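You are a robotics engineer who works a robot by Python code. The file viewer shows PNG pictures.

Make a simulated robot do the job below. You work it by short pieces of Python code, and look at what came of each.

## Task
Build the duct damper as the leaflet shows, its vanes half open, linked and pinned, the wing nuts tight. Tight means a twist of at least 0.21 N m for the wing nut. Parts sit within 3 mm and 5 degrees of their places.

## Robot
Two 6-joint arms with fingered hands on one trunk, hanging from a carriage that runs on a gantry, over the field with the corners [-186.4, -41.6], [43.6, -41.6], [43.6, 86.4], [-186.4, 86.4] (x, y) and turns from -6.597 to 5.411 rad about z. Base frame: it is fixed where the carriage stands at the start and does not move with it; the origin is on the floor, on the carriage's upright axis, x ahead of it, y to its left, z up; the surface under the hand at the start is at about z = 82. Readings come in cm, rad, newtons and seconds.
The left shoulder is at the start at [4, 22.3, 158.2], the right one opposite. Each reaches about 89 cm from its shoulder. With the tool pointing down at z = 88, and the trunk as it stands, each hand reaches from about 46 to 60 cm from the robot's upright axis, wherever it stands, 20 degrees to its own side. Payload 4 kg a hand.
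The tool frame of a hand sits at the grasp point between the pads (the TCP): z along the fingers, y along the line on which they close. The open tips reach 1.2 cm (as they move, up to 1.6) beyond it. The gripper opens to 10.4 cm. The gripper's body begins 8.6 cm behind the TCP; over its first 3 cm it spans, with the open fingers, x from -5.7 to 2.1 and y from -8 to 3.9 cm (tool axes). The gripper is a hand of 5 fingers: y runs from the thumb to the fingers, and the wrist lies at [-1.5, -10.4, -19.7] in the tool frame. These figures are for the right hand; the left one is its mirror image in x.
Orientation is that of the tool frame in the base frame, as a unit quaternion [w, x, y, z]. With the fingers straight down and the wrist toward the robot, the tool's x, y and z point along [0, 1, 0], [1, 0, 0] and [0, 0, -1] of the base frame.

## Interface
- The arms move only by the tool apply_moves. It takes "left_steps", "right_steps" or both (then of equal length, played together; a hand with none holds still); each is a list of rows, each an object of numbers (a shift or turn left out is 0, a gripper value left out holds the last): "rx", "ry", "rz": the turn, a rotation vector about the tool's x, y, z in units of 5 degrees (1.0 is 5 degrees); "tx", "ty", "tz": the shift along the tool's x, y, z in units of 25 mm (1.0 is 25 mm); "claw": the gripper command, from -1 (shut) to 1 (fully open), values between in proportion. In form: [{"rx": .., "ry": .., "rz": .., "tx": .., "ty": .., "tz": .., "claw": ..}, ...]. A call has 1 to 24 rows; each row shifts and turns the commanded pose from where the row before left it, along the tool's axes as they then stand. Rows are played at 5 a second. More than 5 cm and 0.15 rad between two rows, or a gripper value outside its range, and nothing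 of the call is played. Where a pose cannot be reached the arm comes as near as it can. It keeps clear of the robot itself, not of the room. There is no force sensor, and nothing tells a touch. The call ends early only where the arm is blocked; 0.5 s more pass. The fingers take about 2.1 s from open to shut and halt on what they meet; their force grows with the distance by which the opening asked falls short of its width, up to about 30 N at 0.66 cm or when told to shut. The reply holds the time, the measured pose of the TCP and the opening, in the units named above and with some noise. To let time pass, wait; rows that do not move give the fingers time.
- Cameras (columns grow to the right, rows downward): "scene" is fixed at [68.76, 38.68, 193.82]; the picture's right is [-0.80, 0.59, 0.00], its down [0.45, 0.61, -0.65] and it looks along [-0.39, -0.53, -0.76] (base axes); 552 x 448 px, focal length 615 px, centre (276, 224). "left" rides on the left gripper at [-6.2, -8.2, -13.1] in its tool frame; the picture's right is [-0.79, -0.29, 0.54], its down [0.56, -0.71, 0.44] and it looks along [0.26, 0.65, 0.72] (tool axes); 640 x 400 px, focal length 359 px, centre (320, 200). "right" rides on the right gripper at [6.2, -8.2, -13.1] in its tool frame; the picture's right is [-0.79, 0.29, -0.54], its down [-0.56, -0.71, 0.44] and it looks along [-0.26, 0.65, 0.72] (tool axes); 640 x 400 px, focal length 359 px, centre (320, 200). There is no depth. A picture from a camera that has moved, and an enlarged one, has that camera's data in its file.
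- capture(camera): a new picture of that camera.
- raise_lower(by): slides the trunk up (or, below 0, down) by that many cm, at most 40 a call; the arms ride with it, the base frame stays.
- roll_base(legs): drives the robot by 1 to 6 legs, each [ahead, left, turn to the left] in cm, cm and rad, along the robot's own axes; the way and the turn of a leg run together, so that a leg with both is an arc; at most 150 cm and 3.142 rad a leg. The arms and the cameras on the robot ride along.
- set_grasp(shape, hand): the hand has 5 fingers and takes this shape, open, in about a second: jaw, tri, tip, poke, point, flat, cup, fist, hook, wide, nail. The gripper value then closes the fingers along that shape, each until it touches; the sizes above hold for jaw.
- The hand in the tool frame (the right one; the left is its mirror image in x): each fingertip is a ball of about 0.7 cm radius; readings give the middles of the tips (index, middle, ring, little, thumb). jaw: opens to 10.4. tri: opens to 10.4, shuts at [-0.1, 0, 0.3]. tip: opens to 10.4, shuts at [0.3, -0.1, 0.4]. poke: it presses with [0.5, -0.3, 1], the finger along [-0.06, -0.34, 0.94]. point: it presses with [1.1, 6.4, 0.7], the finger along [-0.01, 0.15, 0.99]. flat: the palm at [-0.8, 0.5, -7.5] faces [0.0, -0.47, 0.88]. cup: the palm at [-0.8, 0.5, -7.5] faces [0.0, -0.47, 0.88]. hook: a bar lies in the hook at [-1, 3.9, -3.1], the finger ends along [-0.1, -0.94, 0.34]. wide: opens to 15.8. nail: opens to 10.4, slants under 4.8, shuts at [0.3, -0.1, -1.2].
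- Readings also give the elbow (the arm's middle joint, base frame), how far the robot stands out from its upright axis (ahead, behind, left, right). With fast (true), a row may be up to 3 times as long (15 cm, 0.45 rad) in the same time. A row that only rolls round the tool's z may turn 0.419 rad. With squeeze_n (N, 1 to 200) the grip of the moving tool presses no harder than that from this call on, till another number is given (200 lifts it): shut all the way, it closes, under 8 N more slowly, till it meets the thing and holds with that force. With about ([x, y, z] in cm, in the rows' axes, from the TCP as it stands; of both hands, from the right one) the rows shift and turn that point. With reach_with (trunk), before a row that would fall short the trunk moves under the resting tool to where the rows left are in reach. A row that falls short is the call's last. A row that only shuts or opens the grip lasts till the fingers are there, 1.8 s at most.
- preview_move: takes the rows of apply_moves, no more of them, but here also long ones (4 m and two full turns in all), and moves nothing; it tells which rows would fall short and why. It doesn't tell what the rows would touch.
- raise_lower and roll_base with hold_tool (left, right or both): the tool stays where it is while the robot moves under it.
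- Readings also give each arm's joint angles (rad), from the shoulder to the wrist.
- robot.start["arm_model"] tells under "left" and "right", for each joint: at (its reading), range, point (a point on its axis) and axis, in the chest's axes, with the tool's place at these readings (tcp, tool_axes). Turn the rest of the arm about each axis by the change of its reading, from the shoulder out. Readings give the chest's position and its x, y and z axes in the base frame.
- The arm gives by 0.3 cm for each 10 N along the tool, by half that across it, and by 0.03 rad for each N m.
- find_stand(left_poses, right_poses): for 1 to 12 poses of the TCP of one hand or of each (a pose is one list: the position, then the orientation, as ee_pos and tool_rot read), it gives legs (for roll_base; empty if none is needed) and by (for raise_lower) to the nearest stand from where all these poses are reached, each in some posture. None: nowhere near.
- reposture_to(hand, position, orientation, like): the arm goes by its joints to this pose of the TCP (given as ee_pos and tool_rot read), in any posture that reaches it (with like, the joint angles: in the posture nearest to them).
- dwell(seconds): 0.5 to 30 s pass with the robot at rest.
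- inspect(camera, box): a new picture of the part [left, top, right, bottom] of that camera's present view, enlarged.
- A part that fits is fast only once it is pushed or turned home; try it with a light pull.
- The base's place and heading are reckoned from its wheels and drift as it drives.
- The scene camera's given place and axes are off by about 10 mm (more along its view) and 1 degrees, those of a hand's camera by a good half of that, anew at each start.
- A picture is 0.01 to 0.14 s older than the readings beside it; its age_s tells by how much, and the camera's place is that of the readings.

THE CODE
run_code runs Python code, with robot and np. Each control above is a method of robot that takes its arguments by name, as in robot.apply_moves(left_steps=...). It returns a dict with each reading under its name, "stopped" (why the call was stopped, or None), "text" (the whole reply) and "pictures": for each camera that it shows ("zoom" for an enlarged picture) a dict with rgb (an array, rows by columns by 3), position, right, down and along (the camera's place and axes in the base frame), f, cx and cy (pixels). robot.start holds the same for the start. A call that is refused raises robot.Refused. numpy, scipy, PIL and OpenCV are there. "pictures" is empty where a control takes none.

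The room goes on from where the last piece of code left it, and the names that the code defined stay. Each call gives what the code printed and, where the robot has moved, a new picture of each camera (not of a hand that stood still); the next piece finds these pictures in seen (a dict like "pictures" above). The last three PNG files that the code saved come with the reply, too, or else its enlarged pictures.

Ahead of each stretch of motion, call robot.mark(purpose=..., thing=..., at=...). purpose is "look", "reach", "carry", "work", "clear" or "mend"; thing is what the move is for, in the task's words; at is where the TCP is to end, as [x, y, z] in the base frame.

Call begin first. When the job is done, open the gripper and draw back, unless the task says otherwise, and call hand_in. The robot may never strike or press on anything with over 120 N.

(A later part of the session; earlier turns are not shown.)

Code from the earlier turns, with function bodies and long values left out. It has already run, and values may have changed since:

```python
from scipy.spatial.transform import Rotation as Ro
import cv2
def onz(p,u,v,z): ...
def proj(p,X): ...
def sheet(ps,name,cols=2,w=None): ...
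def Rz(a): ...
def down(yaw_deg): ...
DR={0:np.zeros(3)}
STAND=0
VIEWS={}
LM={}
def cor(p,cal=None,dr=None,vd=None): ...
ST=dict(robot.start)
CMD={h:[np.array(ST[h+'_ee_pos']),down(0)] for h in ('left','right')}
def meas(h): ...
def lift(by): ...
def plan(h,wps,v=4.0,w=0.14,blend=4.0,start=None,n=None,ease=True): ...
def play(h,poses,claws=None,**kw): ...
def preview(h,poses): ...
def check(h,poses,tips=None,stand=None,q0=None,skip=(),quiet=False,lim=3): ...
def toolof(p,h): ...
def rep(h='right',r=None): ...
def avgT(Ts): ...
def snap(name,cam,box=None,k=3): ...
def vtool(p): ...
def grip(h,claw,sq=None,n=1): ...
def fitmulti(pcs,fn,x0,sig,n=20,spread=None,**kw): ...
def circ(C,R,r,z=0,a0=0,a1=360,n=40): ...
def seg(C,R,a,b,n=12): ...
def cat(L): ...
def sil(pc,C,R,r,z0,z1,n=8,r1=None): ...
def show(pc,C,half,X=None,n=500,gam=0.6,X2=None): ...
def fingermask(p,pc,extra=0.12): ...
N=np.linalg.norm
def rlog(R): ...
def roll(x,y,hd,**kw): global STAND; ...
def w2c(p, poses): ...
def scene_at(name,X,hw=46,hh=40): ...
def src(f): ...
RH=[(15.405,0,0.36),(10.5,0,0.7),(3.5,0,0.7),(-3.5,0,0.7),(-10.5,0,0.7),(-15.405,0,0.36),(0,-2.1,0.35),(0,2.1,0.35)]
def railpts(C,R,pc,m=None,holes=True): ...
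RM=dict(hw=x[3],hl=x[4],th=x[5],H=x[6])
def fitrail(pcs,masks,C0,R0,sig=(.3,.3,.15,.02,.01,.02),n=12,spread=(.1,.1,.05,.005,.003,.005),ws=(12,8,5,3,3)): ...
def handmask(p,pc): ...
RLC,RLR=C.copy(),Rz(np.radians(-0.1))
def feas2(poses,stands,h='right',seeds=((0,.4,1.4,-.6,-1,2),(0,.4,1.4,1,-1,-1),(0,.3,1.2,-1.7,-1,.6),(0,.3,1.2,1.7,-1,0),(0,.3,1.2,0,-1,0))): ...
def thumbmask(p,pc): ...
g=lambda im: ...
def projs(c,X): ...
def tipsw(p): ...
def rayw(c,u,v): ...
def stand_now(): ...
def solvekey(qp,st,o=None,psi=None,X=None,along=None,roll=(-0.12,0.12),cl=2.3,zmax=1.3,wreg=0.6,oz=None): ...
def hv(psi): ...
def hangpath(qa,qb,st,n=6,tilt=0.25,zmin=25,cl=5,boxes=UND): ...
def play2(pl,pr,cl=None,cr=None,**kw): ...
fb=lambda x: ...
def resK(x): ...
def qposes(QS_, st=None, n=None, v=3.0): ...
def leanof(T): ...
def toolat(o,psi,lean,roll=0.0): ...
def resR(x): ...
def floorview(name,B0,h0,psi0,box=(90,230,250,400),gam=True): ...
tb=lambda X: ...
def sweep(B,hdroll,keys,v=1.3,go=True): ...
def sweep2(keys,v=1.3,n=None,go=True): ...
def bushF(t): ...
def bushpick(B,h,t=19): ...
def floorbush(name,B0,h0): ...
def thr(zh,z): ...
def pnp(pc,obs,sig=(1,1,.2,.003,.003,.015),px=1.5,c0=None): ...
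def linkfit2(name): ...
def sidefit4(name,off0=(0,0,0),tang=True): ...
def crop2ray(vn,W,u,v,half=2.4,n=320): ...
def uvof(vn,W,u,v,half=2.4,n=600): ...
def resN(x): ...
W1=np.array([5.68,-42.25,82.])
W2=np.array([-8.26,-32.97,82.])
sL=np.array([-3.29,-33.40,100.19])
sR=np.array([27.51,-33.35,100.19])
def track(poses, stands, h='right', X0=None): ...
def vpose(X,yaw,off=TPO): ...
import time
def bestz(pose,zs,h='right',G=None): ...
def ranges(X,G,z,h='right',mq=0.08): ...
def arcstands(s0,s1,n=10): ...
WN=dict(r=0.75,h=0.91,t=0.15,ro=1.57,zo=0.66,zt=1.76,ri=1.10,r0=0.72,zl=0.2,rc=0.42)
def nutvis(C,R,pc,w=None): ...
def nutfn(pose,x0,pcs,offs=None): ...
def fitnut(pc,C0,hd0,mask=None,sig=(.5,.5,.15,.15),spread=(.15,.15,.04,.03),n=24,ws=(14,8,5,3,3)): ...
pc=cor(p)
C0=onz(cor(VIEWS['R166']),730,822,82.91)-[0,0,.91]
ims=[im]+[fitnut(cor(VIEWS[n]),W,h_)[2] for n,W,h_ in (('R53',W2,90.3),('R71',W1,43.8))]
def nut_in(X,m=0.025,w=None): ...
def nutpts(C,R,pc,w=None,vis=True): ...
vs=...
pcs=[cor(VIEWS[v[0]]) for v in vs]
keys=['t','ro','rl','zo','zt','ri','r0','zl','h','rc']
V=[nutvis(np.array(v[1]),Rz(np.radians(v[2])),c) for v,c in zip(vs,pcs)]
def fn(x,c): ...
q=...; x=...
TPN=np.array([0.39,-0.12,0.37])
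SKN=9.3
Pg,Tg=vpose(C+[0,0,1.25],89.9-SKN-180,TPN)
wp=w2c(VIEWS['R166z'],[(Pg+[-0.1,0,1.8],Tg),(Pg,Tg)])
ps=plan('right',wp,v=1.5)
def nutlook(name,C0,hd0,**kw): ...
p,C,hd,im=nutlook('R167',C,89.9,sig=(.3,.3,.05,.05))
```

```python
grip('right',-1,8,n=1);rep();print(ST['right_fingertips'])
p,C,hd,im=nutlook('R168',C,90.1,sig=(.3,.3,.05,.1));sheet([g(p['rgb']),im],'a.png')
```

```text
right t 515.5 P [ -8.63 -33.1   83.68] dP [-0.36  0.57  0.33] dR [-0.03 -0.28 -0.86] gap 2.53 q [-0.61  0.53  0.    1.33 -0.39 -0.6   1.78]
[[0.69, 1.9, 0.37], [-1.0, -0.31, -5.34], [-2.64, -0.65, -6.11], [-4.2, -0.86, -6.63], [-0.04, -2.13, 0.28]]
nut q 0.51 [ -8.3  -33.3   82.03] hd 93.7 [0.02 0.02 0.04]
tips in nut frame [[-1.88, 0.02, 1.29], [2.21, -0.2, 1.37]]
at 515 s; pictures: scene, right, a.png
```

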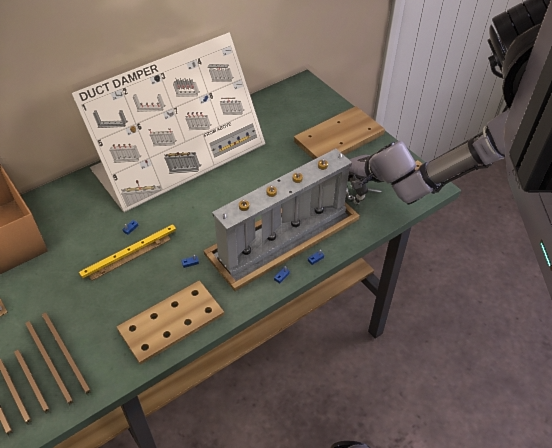

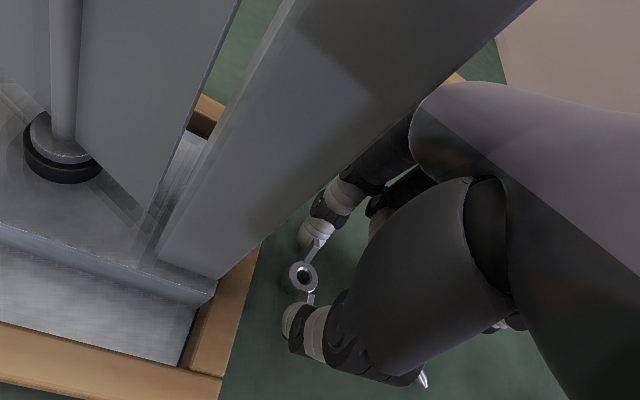

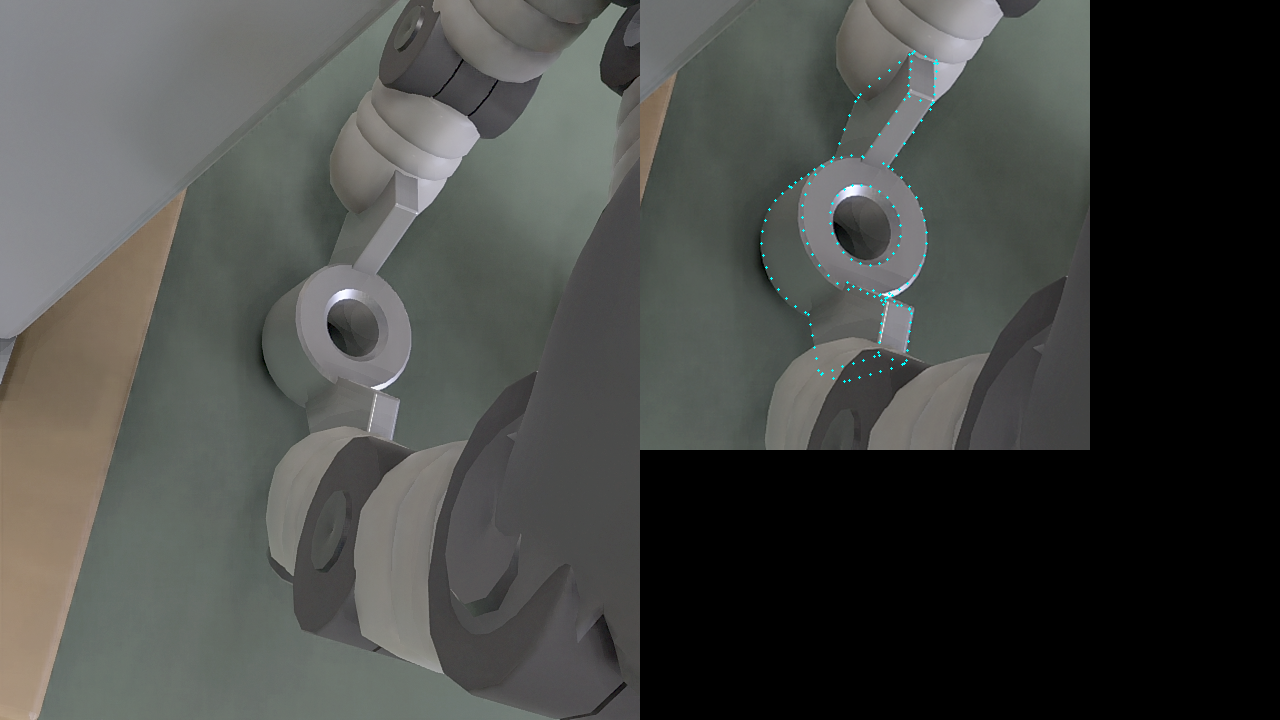

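```python
def resync(h='right',n=6):
    L=[toolof(robot.capture(camera=h)['pictures'][h],h) for i in range(n)]+[meas(h)]
    P=np.mean([a for a,b_ in L],0);T=avgT([b_ for a,b_ in L]);print('resync',P-CMD[h][0],np.degrees(rlog(T@CMD[h][1].T)),'sd',np.std([a for a,b_ in L],0));CMD[h]=[P,T]
resync('right');resync('left')
robot.mark(purpose='carry',thing='wing nut',at=[-3.3,-33.4,101.6])
P0,T0=CMD['right'];ps=plan('right',[(P0+[0,0,2],T0),(P0+[-1.0,0,5.5],T0)],v=1.3);check('right',ps,ST['right_fingertips'])
play('right',ps);rep();print(ST['right_fingertips'])
def nutheld(name,Ct,Rt,sig=(.15,.15,.12,.1,.1,.1),k=5,box=[250,205,360,340]):
    p=snap(name,'right',box,k);pc=cor(p);P,Tt=vtool(p)
    pose=lambda x,c=None:(P+Tt@(Ct+x[:3]),Tt@Ro.from_rotvec(x[3:]).as_matrix()@Rt);x=np.zeros(6);mk=thumbmask(p,pc)
    for it in range(2):
        fn=nutfn(pose,x,[pc]);x,q,sd=fitmulti([pc],fn,x,sig,n=24 if it==0 else 4,spread=np.array(sig)*(.5 if it==0 else .06),masks=[mk],gmin=0.008,ws=(14,8,5,3,3) if it==0 else (5,3,3))
    C,R=pose(x);Ct2,Rt2=Tt.T@(C-P),Tt.T@R
    print('held q %.2f'%q,'dx',x[:3],'dr',np.degrees(x[3:]),'sd',sd[:3].round(2),np.degrees(sd[3:]).round(1),'| base',C,'axis',R[:,2].round(3),'tips',((tipsw(p)[[0,4]]-C)@R).round(2).tolist())
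    return p,Ct2,Rt2,show(pc,C+R[:,2]*.9,2.3,fn(x,pc)[0],500)
Pq,Tq=vtool(p);Ct=Tq.T@(np.array([-8.25,-33.2,82.03])-Pq);Rt=Tq.T@Rz(np.radians(92))
p,Ct,Rt,im=nutheld('R169',Ct,Rt);sheet([g(p['rgb']),im],'a.png')
```

```text
resync [-0.4   0.54  0.36] [-0.1  -0.22 -0.87] sd [0.04 0.02 0.03]
resync [-0.63 -0.1   0.39] [-0.21 -0.45 -0.89] sd [0.01 0.07 0.  ]
rows 6 ikerr 0.00 maxdq 0.06 qend [-0.78  0.68  0.    1.57 -0.29 -0.73  1.85] min|q6| 0.63 margin 0.37(j1) [(1.3, 'table', 'tip0', 0), (1.7, 'nest', 'tip0', 0), (1.8, 'postL', 'palm', 0), (1.8, 'toprail', 'palm', 0), (2.3, 'redpin', 'tip4', 0)]
right t 517.1 P [ -9.66 -33.01  89.07] dP [ 0.    0.12 -0.14] dR [ 0.08 -0.17  0.04] gap 2.57 q [-0.79  0.67  0.    1.57 -0.29 -0.72  1.86]
[[0.69, 1.9, 0.37], [-1.01, -0.24, -5.81], [-2.7, -0.46, -6.59], [-4.31, -0.77, -7.0], [0.02, -2.07, 0.19]]
held q 0.63 dx [ 0.05 -0.02 -0.14] dr [2.23 0.07 0.21] sd [0.02 0.03 0.04] [0.3 0.3 0.3] | base [ -9.23 -33.09  87.56] axis [-0.01 -0.04  1.  ] tips [[-1.95, 0.05, 1.23], [2.08, -0.08, 1.24]]
at 517 s; pictures: scene, right, a.png
```

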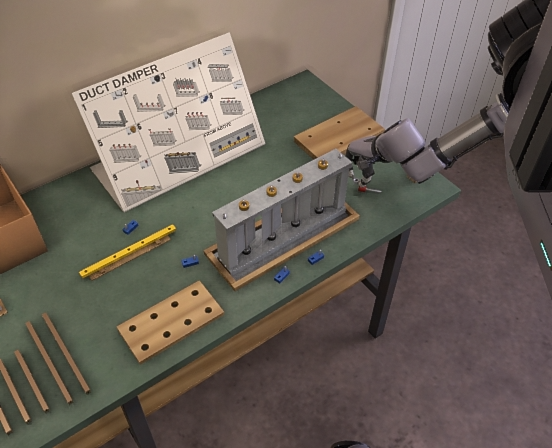

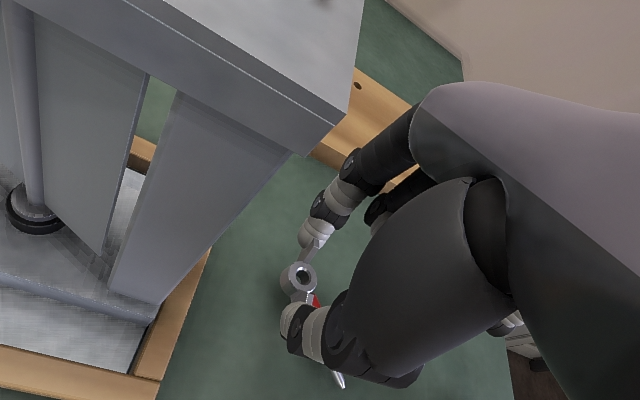

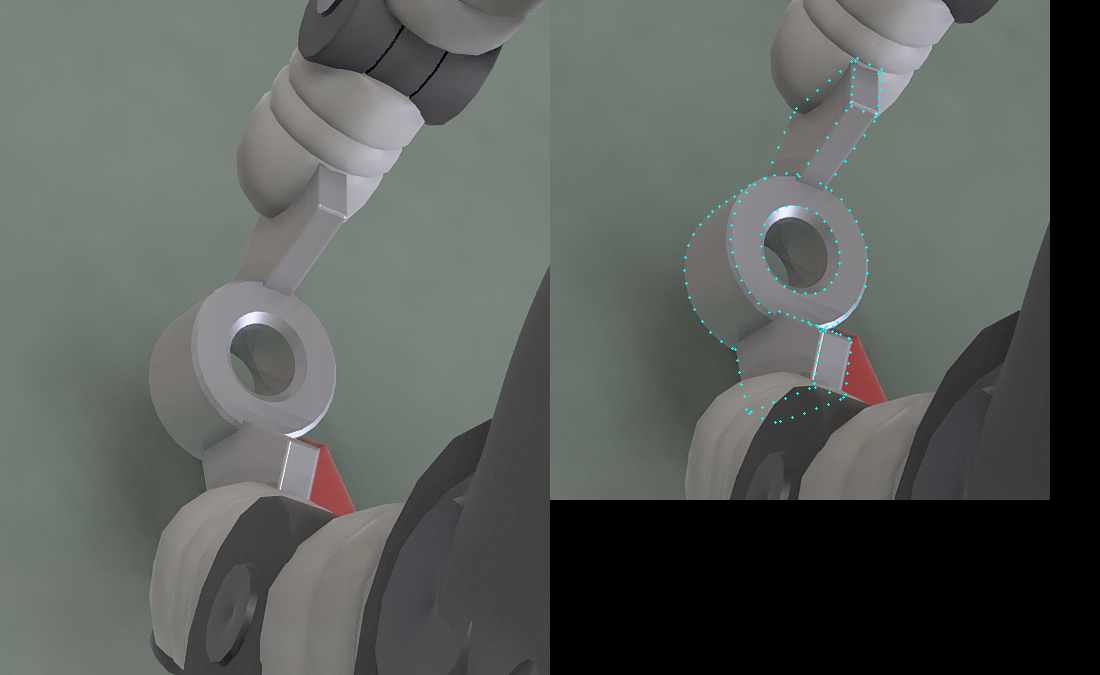

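```python
def nutpose(X,yaw,Ct,Rt):
    # tool pose with the held nut's base at X, upright, tool y near this heading
    T0=down(yaw);a=T0@Rt[:,2];v=np.cross(a,[0,0,1.]);T=Ro.from_rotvec(v/max(N(v),1e-9)*np.arcsin(N(v))).as_matrix()@T0
    return np.array(X,float)-T@Ct,T
s=stand_now()
for z in (158,160,162.3):
    ys=np.arange(105,-226,-15);Q,X=track([nutpose(sL-[0,0,.3],y,Ct,Rt) for y in ys],[(s[0],s[1],s[2],z)]);print(z,Q[0].round(2))
print(ys);print(X[0].round(2))
for z in (154,156,158,160):
    ys=np.arange(90,-226,-15);Q,X=track([nutpose(sR-[0,0,.3],y,Ct,Rt) for y in ys],[(s[0],s[1],s[2],z)]);print(z,Q[0].round(2))
```

```text
158 [ 0.09  0.19  0.33  0.51  0.72  0.68  0.54  0.41  0.22 -9.   -0.28 -9.   -9.   -9.   -9.   -9.   -9.   -9.   -9.   -9.   -9.   -9.   -9.  ]
160 [ 0.11  0.2   0.32  0.48  0.68  0.76  0.62  0.49  0.25 -9.   -9.   -9.   -9.   -9.   -9.   -9.   -9.   -9.   -9.   -9.   -9.   -9.   -9.  ]
162.3 [ 0.15  0.22  0.32  0.46  0.64  0.78  0.72  0.59  0.33 -9.   -9.    0.16  0.41  0.48  0.55  0.62  0.59  0.51  0.36  0.24  0.16  0.11 -9.  ]
[ 105   90   75   60   45   30   15    0  -15  -30  -45  -60  -75  -90 -105 -120 -135 -150 -165 -180 -195 -210 -225]
[[ 0.09  0.65  0.99  0.91 -1.86 -2.81]
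 [ 0.08  0.7   0.96  1.11 -1.78 -2.63]
 [ 0.03  0.76  0.95  1.3  -1.68 -2.44]
 [-0.05  0.81  0.99  1.5  -1.55 -2.26]
 [-0.17  0.87  1.05  1.68 -1.37 -2.08]
 [-0.3   0.92  1.13  1.86 -1.15 -1.91]
 [-0.44  0.97  1.23  2.   -0.91 -1.75]
 [-0.56  1.    1.33  2.1  -0.65 -1.59]
 [-0.67  1.02  1.45  2.09 -0.38 -1.34]
 [-0.76  0.91  1.58  1.31 -0.15 -0.46]
 [-0.75  0.75  1.5   0.19 -0.1   0.69]
 [-0.74  0.71  1.46 -0.4  -0.21  1.44]
 [-0.72  0.65  1.53 -0.38 -0.46  1.55]
 [-0.67  0.58  1.57 -0.36 -0.69  1.64]
 [-0.6   0.52  1.59 -0.33 -0.92  1.74]
 [-0.51  0.47  1.58 -0.3  -1.13  1.85]
 [-0.42  0.44  1.55 -0.26 -1.33  1.98]
 [-0.33  0.42  1.5  -0.19 -1.5   2.12]
 [-0.24  0.42  1.44 -0.1  -1.65  2.29]
 [-0.16  0.44  1.37  0.02 -1.77  2.47]
 [-0.08  0.46  1.29  0.18 -1.85  2.67]
 [-0.02  0.5   1.21  0.35 -1.9   2.87]
 [ 0.04  0.55  1.13  0.53 -1.92  3.  ]]
154 [ 0.09  0.14  0.25  0.41  0.59  0.65  0.63  0.58  0.49  0.4   0.31  0.24  0.18  0.14  0.12  0.11  0.12  0.14  0.07  0.03  0.03 -9.  ]
156 [-9.    0.21  0.3   0.44  0.62  0.63  0.61  0.55  0.47  0.39  0.31  0.24  0.18  0.14  0.12  0.11  0.12  0.14  0.14  0.14 -9.   -9.  ]
158 [-9.    0.    0.35  0.48  0.59  0.6   0.58  0.53  0.46  0.37  0.3   0.23  0.18  0.14  0.12  0.12  0.12  0.14  0.16 -0.16 -9.   -9.  ]
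160 [-9.   -9.    0.24  0.52  0.57  0.58  0.56  0.51  0.44  0.36  0.29  0.23  0.18  0.15  0.12  0.12  0.12  0.14  0.01 -9.   -9.   -9.  ]
at 517 s; pictures: none, as the robot has not moved
```

```python
def cleanrange(X,G,h='right',pf=None,mq=0.12,m6=0.28,ys=np.arange(-240,136,15)):
    pf=pf or (lambda y:vpose(X,y));i0=int(np.argmin(np.abs(ys+105)))
    Qa,Xa=track([pf(y) for y in ys[i0:]],G,h);Qb,Xb=track([pf(y) for y in ys[:i0+1][::-1]],G,h,X0=Xa[:,0])
    Q=np.c_[Qb[:,::-1][:,:-1],Qa];XX=np.concatenate([Xb[:,::-1][:,:-1],Xa],1);ok=(Q>mq)&(XX[:,:,4]<-m6);out=[]
    for o in ok:
        if not o[i0]: out.append((0,0,0));continue
        i=j=i0
        while i>0 and o[i-1]: i-=1
        while j<len(ys)-1 and o[j+1]: j+=1
        out.append((int(ys[j]-ys[i]),int(ys[i]),int(ys[j])))
    return out,Q,XX
t0=time.time()
G=[(x,y,hd,z) for x in np.arange(-5,36,4.) for y in np.arange(10,41,4.) for hd in np.arange(-1.0,-0.15,0.13) for z in (154,158,162)]
out,Q,XX=cleanrange(sL+[0,0,1.0],G);print(time.time()-t0)
cost=lambda g_:N(np.array(g_[:2])-s[:2])+30*abs(g_[2]-s[2])
for k in sorted(range(len(G)),key=lambda k:-out[k][0]+2*cost(G[k]))[:25]: print(np.round(G[k],2),out[k],round(cost(G[k]),1),XX[k,:,4][Q[k]>0.1].max().round(2))
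```

```text
11.564885139465332
[ 11.    26.    -0.74 162.  ] (300, -210, 90) 5.9 -0.37
[ 11.  22.  -1. 162.] (315, -225, 90) 13.9 -0.69
[  7.    26.    -0.74 162.  ] (300, -210, 90) 7.2 -0.47
[  3.    26.    -0.61 162.  ] (300, -195, 105) 7.3 -0.38
[  7.  22.  -1. 162.] (315, -225, 90) 15.1 -0.75
[ -5.    26.    -0.61 162.  ] (315, -210, 105) 15.2 -0.58
[ 15.  22.  -1. 162.] (315, -225, 90) 17.1 -0.62
[  3.    26.    -0.74 162.  ] (300, -210, 90) 10.9 -0.57
[ -1.    26.    -0.61 162.  ] (300, -195, 105) 11.2 -0.48
[ -1.    22.    -0.87 162.  ] (315, -210, 105) 18.7 -0.76
[ 15.    22.    -0.87 162.  ] (300, -210, 90) 13.2 -0.45
[ 11.    22.    -0.74 162.  ] (285, -195, 90) 6.1 -0.34
[ -1.    26.    -0.74 162.  ] (300, -210, 90) 14.8 -0.64
[  7.    22.    -0.74 162.  ] (285, -195, 90) 7.3 -0.45
[  3.    22.    -0.87 162.  ] (300, -210, 90) 14.9 -0.71
[  3.    18.    -0.61 162.  ] (285, -180, 105) 9.4 -0.35
[ 19.    22.    -0.87 162.  ] (300, -210, 90) 17.0 -0.35
[ 11.    30.    -0.74 158.  ] (285, -195, 90) 9.7 -0.4
[ 11.    26.    -0.87 162.  ] (285, -225, 60) 9.8 -0.57
[  7.    30.    -0.74 158.  ] (285, -195, 90) 10.3 -0.51
[  7.    26.    -0.87 162.  ] (285, -225, 60) 11.1 -0.65
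[ 15.    26.    -0.87 162.  ] (285, -225, 60) 13.1 -0.49
[ 19.  22.  -1. 162.] (300, -225, 75) 20.9 -0.54
[ 11.  26.  -1. 158.] (285, -195, 90) 13.7 -0.79
[ -1.    22.    -0.74 162.  ] (285, -195, 90) 14.8 -0.64
at 517 s; pictures: none, as the robot has not moved
```

```python
s=stand_now();sN=(s[0],s[1],-0.80,162.2)
ys=np.arange(90,-211,-15);Q,X=track([nutpose(sL-[0,0,.3],y,Ct,Rt) for y in ys],[sN]);print(Q[0].round(2),X[0,:,4].round(2))
P0,T0=CMD['right'];print(feas2([(P0+[0,0,12.3],T0)],[sN,(s[0],s[1],s[2],162.2)]))
lift(162.2-s[3]);roll(s[0],s[1],-0.80,hold_tool='right');rep();resync('right');resync('left')
p,Ct,Rt,im=nutheld('R170',Ct,Rt);sheet([g(p['rgb']),im],'a.png')
```

```text
[0.16 0.21 0.3  0.44 0.63 0.85 0.86 0.62 0.44 0.37 0.4  0.51 0.59 0.52 0.47 0.43 0.4  0.4  0.28 0.19 0.13] [-1.85 -1.79 -1.71 -1.57 -1.38 -1.15 -0.91 -0.67 -0.49 -0.42 -0.45 -0.56 -0.73 -0.92 -1.11 -1.29 -1.46 -1.61 -1.73 -1.82 -1.88]
(array([[0.64],
       [0.37]]), array([[[-0.51,  0.54,  1.56, -0.21, -0.78,  1.41]],

       [[-0.78,  0.67,  1.57, -0.29, -0.72,  1.85]]]))
stand 14 [  9.99  24.09  -0.8  161.87] [10.17, 24.25, -0.801]
right t 521.2 P [ -9.67 -32.98 101.52] dP [-0.    0.15 -0.06] dR [ 0.35  0.03 -0.19] gap 2.58 q [-0.52  0.55  0.    1.57 -0.2  -0.79  1.41]
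resync [ 0.02  0.17 -0.06] [ 0.31  0.02 -0.18] sd [0.02 0.02 0.  ]
resync [-0.11 -0.04 -0.11] [0.05 0.13 0.02] sd [0.01 0.01 0.  ]
held q 0.66 dx [ 0.06 -0.09 -0.05] dr [-0.83  0.18  1.36] sd [0.01 0.02 0.04] [0.3 0.3 0.3] | base [ -9.17 -32.98 100.05] axis [-0.01 -0.03  1.  ] tips [[-1.91, 0.1, 1.08], [2.13, 0.03, 1.1]]
at 521 s; pictures: scene, right, left, a.png
```

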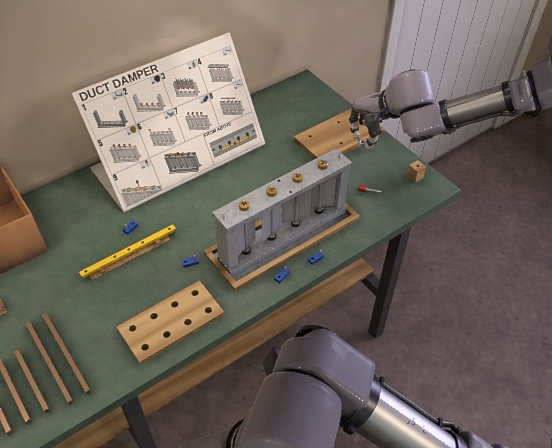

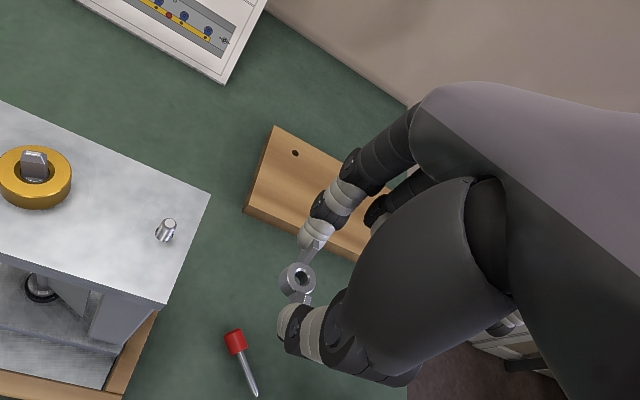

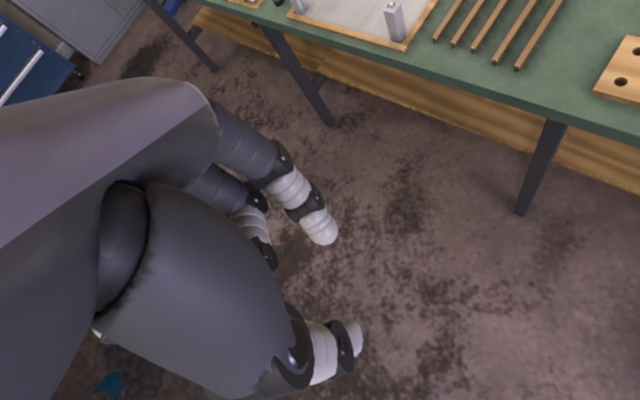

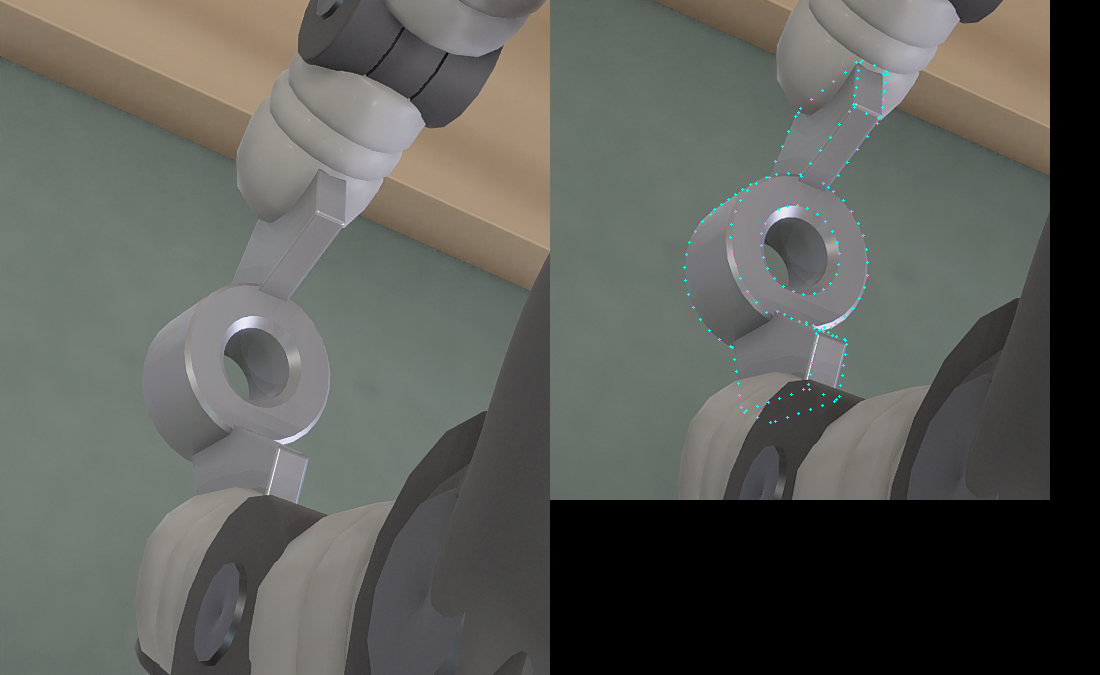

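```python
def studpts(S,pc):
    I=np.eye(3);return cat([circ(S,I,0.215,0,0,345,20)]+sil(pc,S,I,0.305,-1.15,-0.14,10))
def fitstud(pc,S,mask=None,sig=(.4,.4,.02),spread=(.15,.15,0)):
    fn=lambda x,c:studpts(S+x,c)
    x,q,sd=fitmulti([pc],fn,np.zeros(3),sig,n=30,spread=spread,masks=[mask],gmin=0.008,ws=(12,8,5,3,3));print('stud q %.2f'%q,x,sd.round(3))
    return S+x,show(pc,S+x-[0,0,.5],1.4,fn(x,pc)[0],400)
p=snap('R170r','right',[0,90,230,330],4);pc=cor(p)
S_,im=fitstud(pc,sL)
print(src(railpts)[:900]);print(RLC,RLR,LM['u4'])
C_,R_,q,x,sd=fitrail([pc],[None],RLC,RLR,sig=(.4,.4,.2,.002,.002,.01));print(q,x[:3],np.degrees(x[3:]),sd)
im2=g(p['rgb']).copy()
for u,v in projs(pc,railpts(C_,R_,pc)[0]):
    if abs(u)<5000 and abs(v)<5000: cv2.circle(im2,(int(u),int(v)),2,(255,0,0),-1)
sheet([im2,im],'a.png')
```

```text
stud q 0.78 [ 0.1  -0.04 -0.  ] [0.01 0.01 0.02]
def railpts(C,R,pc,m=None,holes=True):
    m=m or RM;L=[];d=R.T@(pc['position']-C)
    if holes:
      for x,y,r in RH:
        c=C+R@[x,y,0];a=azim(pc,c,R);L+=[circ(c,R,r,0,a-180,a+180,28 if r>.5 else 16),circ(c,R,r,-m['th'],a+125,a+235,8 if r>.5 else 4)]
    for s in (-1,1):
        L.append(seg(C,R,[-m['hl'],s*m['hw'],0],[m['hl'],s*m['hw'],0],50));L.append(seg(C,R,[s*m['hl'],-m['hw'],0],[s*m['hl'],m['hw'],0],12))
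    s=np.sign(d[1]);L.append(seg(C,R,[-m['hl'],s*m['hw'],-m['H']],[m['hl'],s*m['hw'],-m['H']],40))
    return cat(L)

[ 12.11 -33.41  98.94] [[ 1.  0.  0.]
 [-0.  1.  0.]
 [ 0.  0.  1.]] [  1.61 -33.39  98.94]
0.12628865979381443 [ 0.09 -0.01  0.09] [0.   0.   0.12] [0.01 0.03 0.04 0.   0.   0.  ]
at 521 s; pictures: a.png
```

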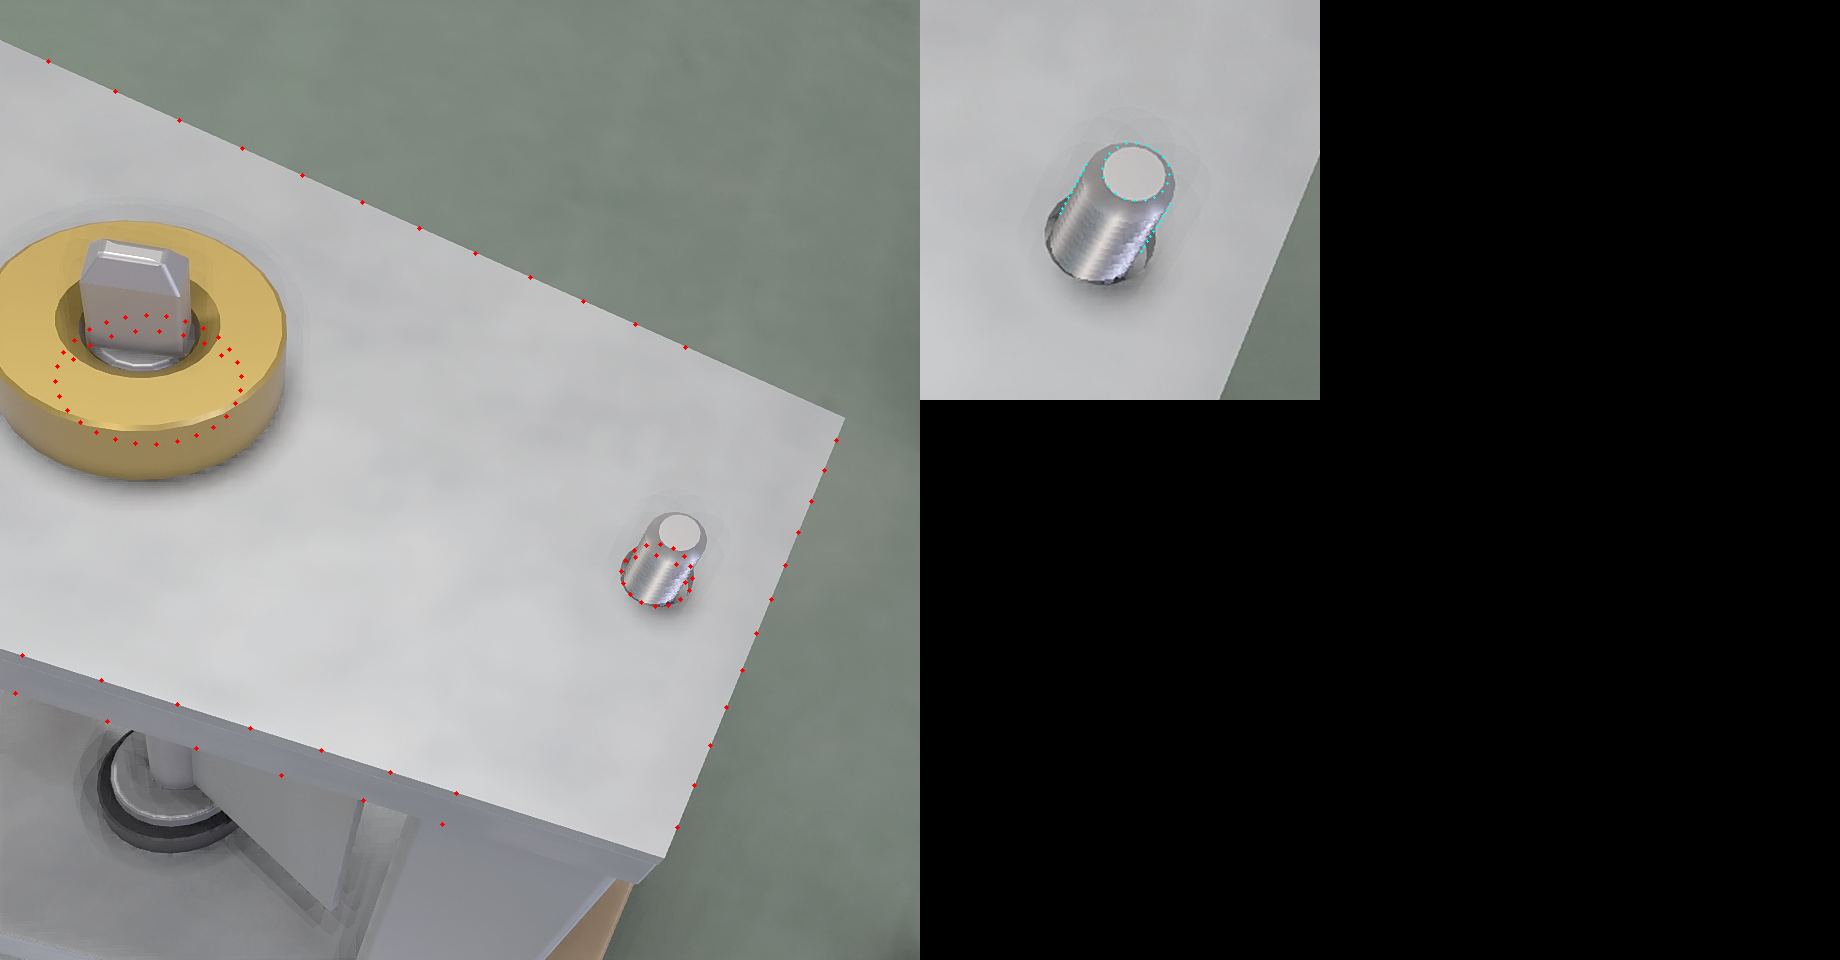

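```python
DR[STAND][:2]-=[0.09,-0.03]
Y0=75.
T1=down(Y0);Xh=sL+[0,0,0.8]-T1[:,0]*0.9
P0,T0=CMD['right'];Ph,Th=nutpose(Xh,Y0,Ct,Rt)
wp=[(P0*(1-s_)+Ph*s_+[0,0,1.2*np.sin(np.pi*s_**0.6)],nutpose(Xh,-99.4+(Y0+99.4)*s_,Ct,Rt)[1]) for s_ in np.linspace(0,1,13)[1:]]
wp=w2c(VIEWS['R170r'],wp)
ps=plan('right',wp,v=2,w=0.145,blend=0);check('right',ps,ST['right_fingertips']);print(preview('right',ps)[:60])
play('right',ps);rep();print(ST['right_fingertips'])
p,Ct,Rt,im=nutheld('R171',Ct,Rt);p2=snap('R171r','right',[100,120,380,400],3);sheet([g(p2['rgb']),im],'a.png')
```

```text
rows 23 ikerr 0.01 maxdq 0.35 qend [ 0.32  0.56  0.    0.89  0.97 -1.83 -2.47] min|q6| 0.33 margin 0.18(j6) [(1.8, 'studL', 'tip0', 10), (2.4, 'toprail', 'tip4', 21), (2.7, 'bush4', 'tip0', 21), (2.7, 'postL', 'tip4', 22)]
every row is in reach
right fingertips at the last pose, as 
right t 526.2 P [ -1.86 -33.7  102.44] dP [ 0.09 -0.13 -0.03] dR [ 0.02 -0.36  0.04] gap 2.53 q [ 0.33  0.56  0.    0.87  0.96 -1.83 -2.48]
[[0.65, 1.77, 0.44], [-0.99, -0.25, -5.89], [-2.7, -0.43, -6.63], [-4.31, -0.77, -7.0], [0.01, -2.22, 0.31]]
held q 0.63 dx [-0.04  0.01  0.05] dr [-0.56 -0.05 -0.39] sd [0.02 0.03 0.04] [0.3 0.3 0.3] | base [ -2.26 -33.74 100.91] axis [-0.01 -0.01  1.  ] tips [[-1.91, 0.07, 1.11], [2.13, -0.02, 1.18]]
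at 526 s; pictures: scene, right, a.png
```

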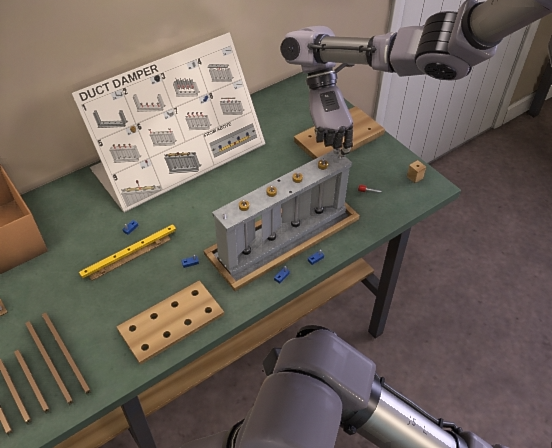

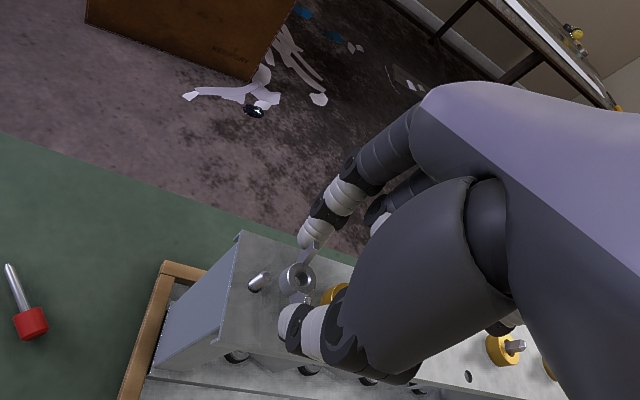

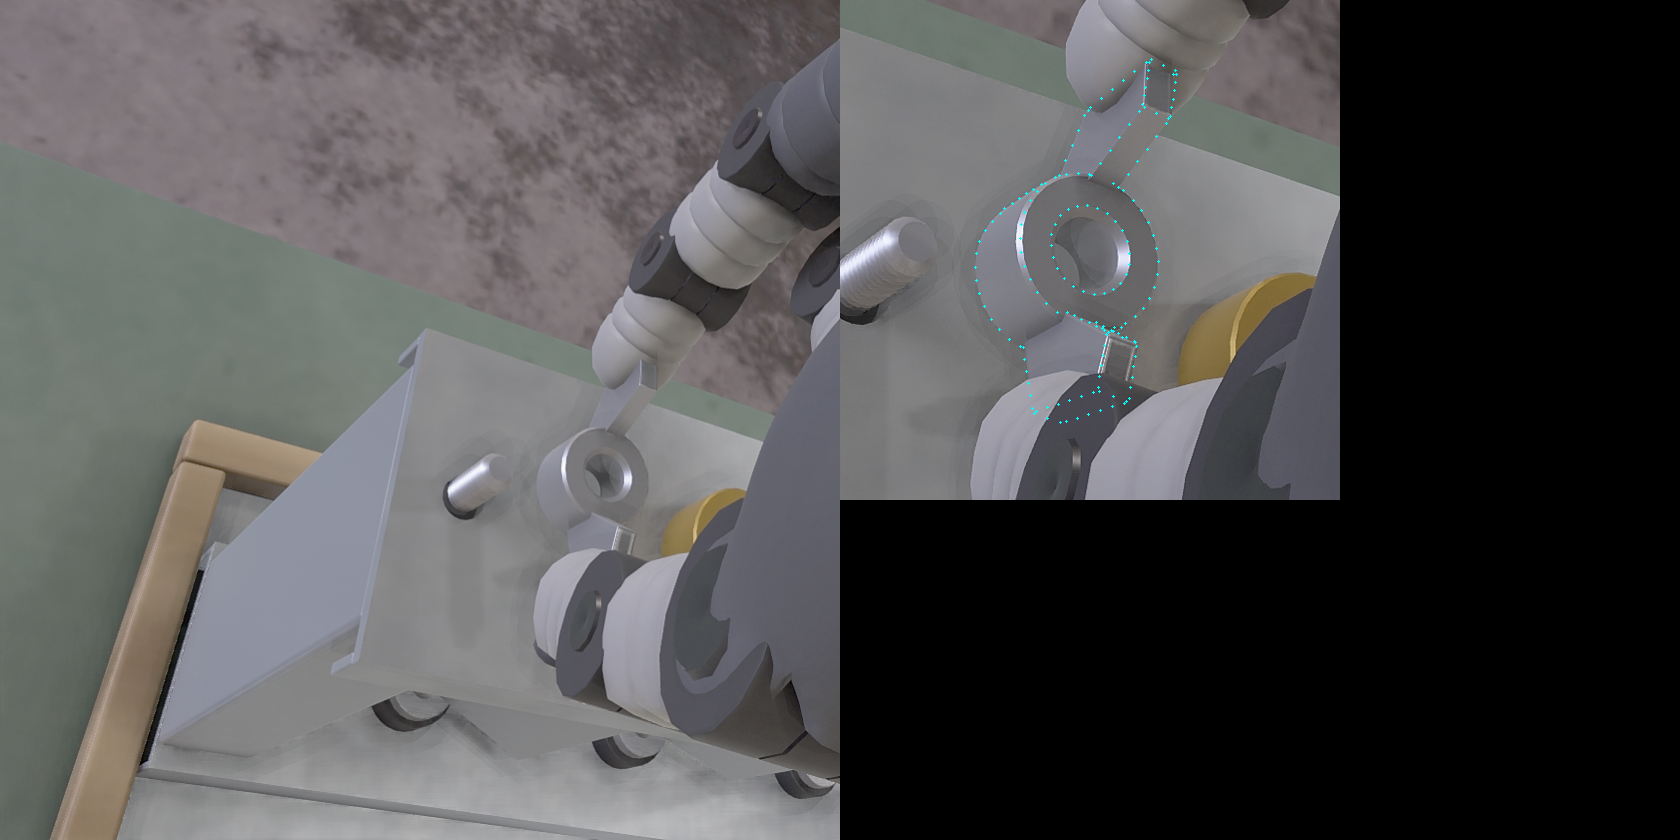

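```python
print(RM,RH)
def endpts(o,S,pc,stud=True):
    sg=np.sign(S[0]-RLC[0]);C=RLC+o;R=RLR;hl,hw=RM['hl'],RM['hw']
    L=[seg(C,R,[sg*hl,-hw,0],[sg*hl,hw,0],16)]+[seg(C,R,[sg*hl,s_*hw,0],[sg*(hl-7),s_*hw,0],18) for s_ in (-1,1)]
    if stud: L.append(studpts(S+o,pc))
    return cat(L)
def fitend(p,S,stud=True,mask='hand',spread=(.12,.12,.06),o0=None):
    pc=cor(p);fn=lambda x,c:endpts(x,S,c,stud);mk=handmask(p,pc) if mask=='hand' else mask
    x,q,sd=fitmulti([pc],fn,np.zeros(3) if o0 is None else o0,(.4,.4,.25),n=30,spread=spread,masks=[mk],gmin=0.006,ws=(10,6,4,3));print('end q %.2f'%q,x,sd.round(3))
    return x,show(pc,S+x-[0,0,1],3.6,fn(x,pc)[0],500)
o,im=fitend(p2,sL)
S_,im2=fitstud(cor(p2),sL+[0,0,o[2]])
sv=scene_at('S171',sL+[0,0,1],30,26);sp=cor(sv)
Ss,im3=fitstud(sp,sL)
P,Tt=vtool(p);Cn=P+Tt@Ct;Cs,hds,im4=fitnut(sp,Cn+(Ss-S_),np.degrees(np.arctan2(*(Tt@Rt)[1::-1,0])),sig=(.2,.2,.03,.02))
print('hand: nut-stud',Cn-S_,'scene',Cs-Ss, 'ray scene',rayw(sp,*proj(sp,Ss)))
sheet([im,im2,im3,im4],'a.png',2)
```

```text
{'hw': 2.79, 'hl': 16.6, 'th': np.float64(0.30388479346036223), 'H': 1.22} [(15.405, 0, 0.36), (10.5, 0, 0.7), (3.5, 0, 0.7), (-3.5, 0, 0.7), (-10.5, 0, 0.7), (-15.405, 0, 0.36), (0, -2.1, 0.35), (0, 2.1, 0.35)]
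end q 0.63 [-0.07 -0.17  0.09] [0.02 0.02 0.05]
stud q 0.72 [-0.02 -0.04 -0.  ] [0.01 0.01 0.02]
stud q 0.65 [-0.55 -0.48  0.  ] [0.04 0.04 0.02]
nut q 0.56 [ -2.77 -34.42 100.83] hd -94.4 [0.03 0.03 0.03]
hand: nut-stud [ 1.05 -0.3   0.63] scene [ 1.07 -0.54  0.64] ray scene [-0.52 -0.53 -0.67]
at 526 s; pictures: a.png
```

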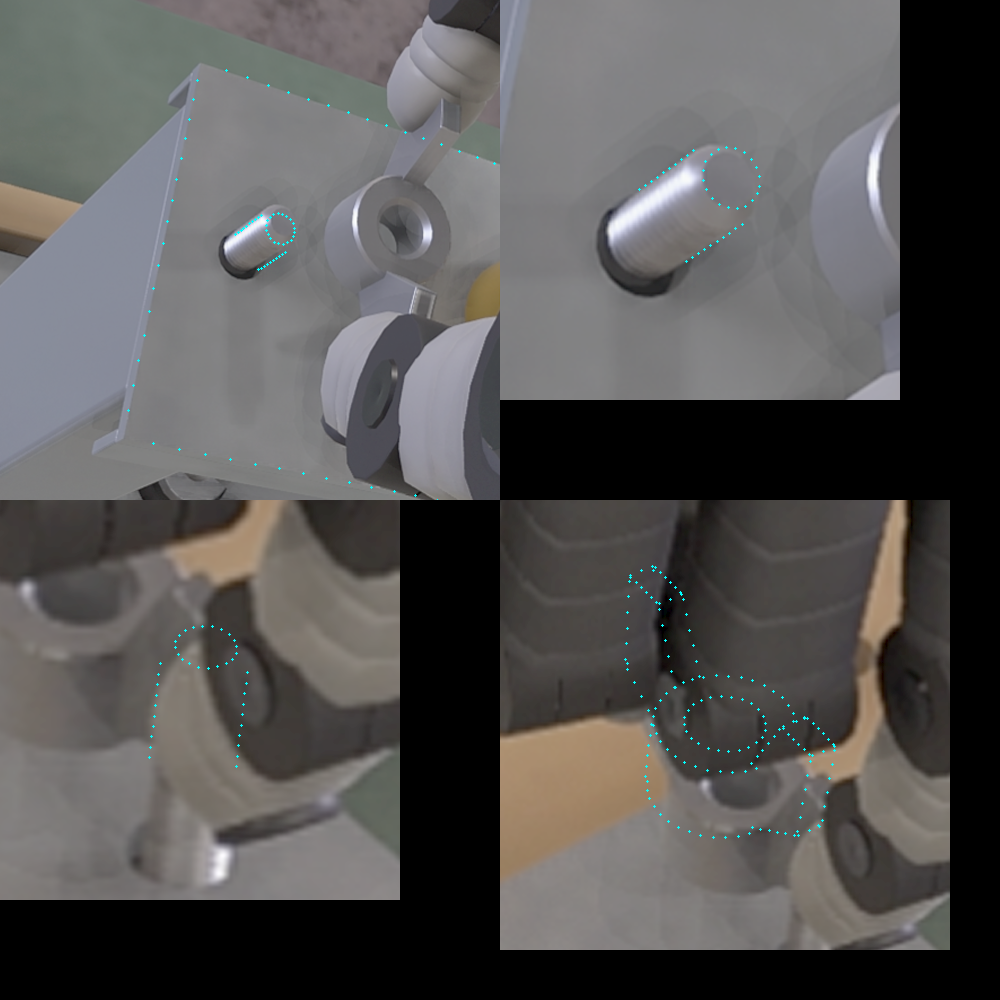

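```python
So=sL+[0.0,-0.02,0.05]
wp=w2c(p,[nutpose(So+[0.15,-0.04,0.5],Y0,Ct,Rt),nutpose(So+[0,0,0.15],Y0,Ct,Rt)])
ps=plan('right',wp,v=0.5,blend=0.4);play('right',ps);rep()
p,Ct,Rt,im=nutheld('R172',Ct,Rt);p2=snap('R172r','right',[150,170,380,400],4);o,im2=fitend(p2,sL,stud=False,o0=o,spread=(.05,.05,.05))
sv=scene_at('S172',sL+[0,0,.5],24,20)
sheet([g(p2['rgb']),cv2.resize(g(sv['rgb']),None,fx=3,fy=3,interpolation=cv2.INTER_CUBIC),im,im2],'a.png')
```

```text
right t 527.7 P [ -3.01 -33.34 101.85] dP [-0.05 -0.11 -0.09] dR [ 0.13 -0.56 -0.01] gap 2.53 q [ 0.3   0.57  0.    0.88  0.97 -1.81 -2.48]
held q 0.63 dx [-0.01  0.01  0.02] dr [ 0.31  0.16 -0.04] sd [0.02 0.03 0.05] [0.3 0.3 0.3] | base [ -3.41 -33.39 100.31] axis [0. 0. 1.] tips [[-1.9, 0.06, 1.14], [2.14, -0.04, 1.19]]
end q 0.52 [-0.24 -0.28  0.27] [0.03 0.04 0.07]
at 528 s; pictures: scene, right, a.png
```

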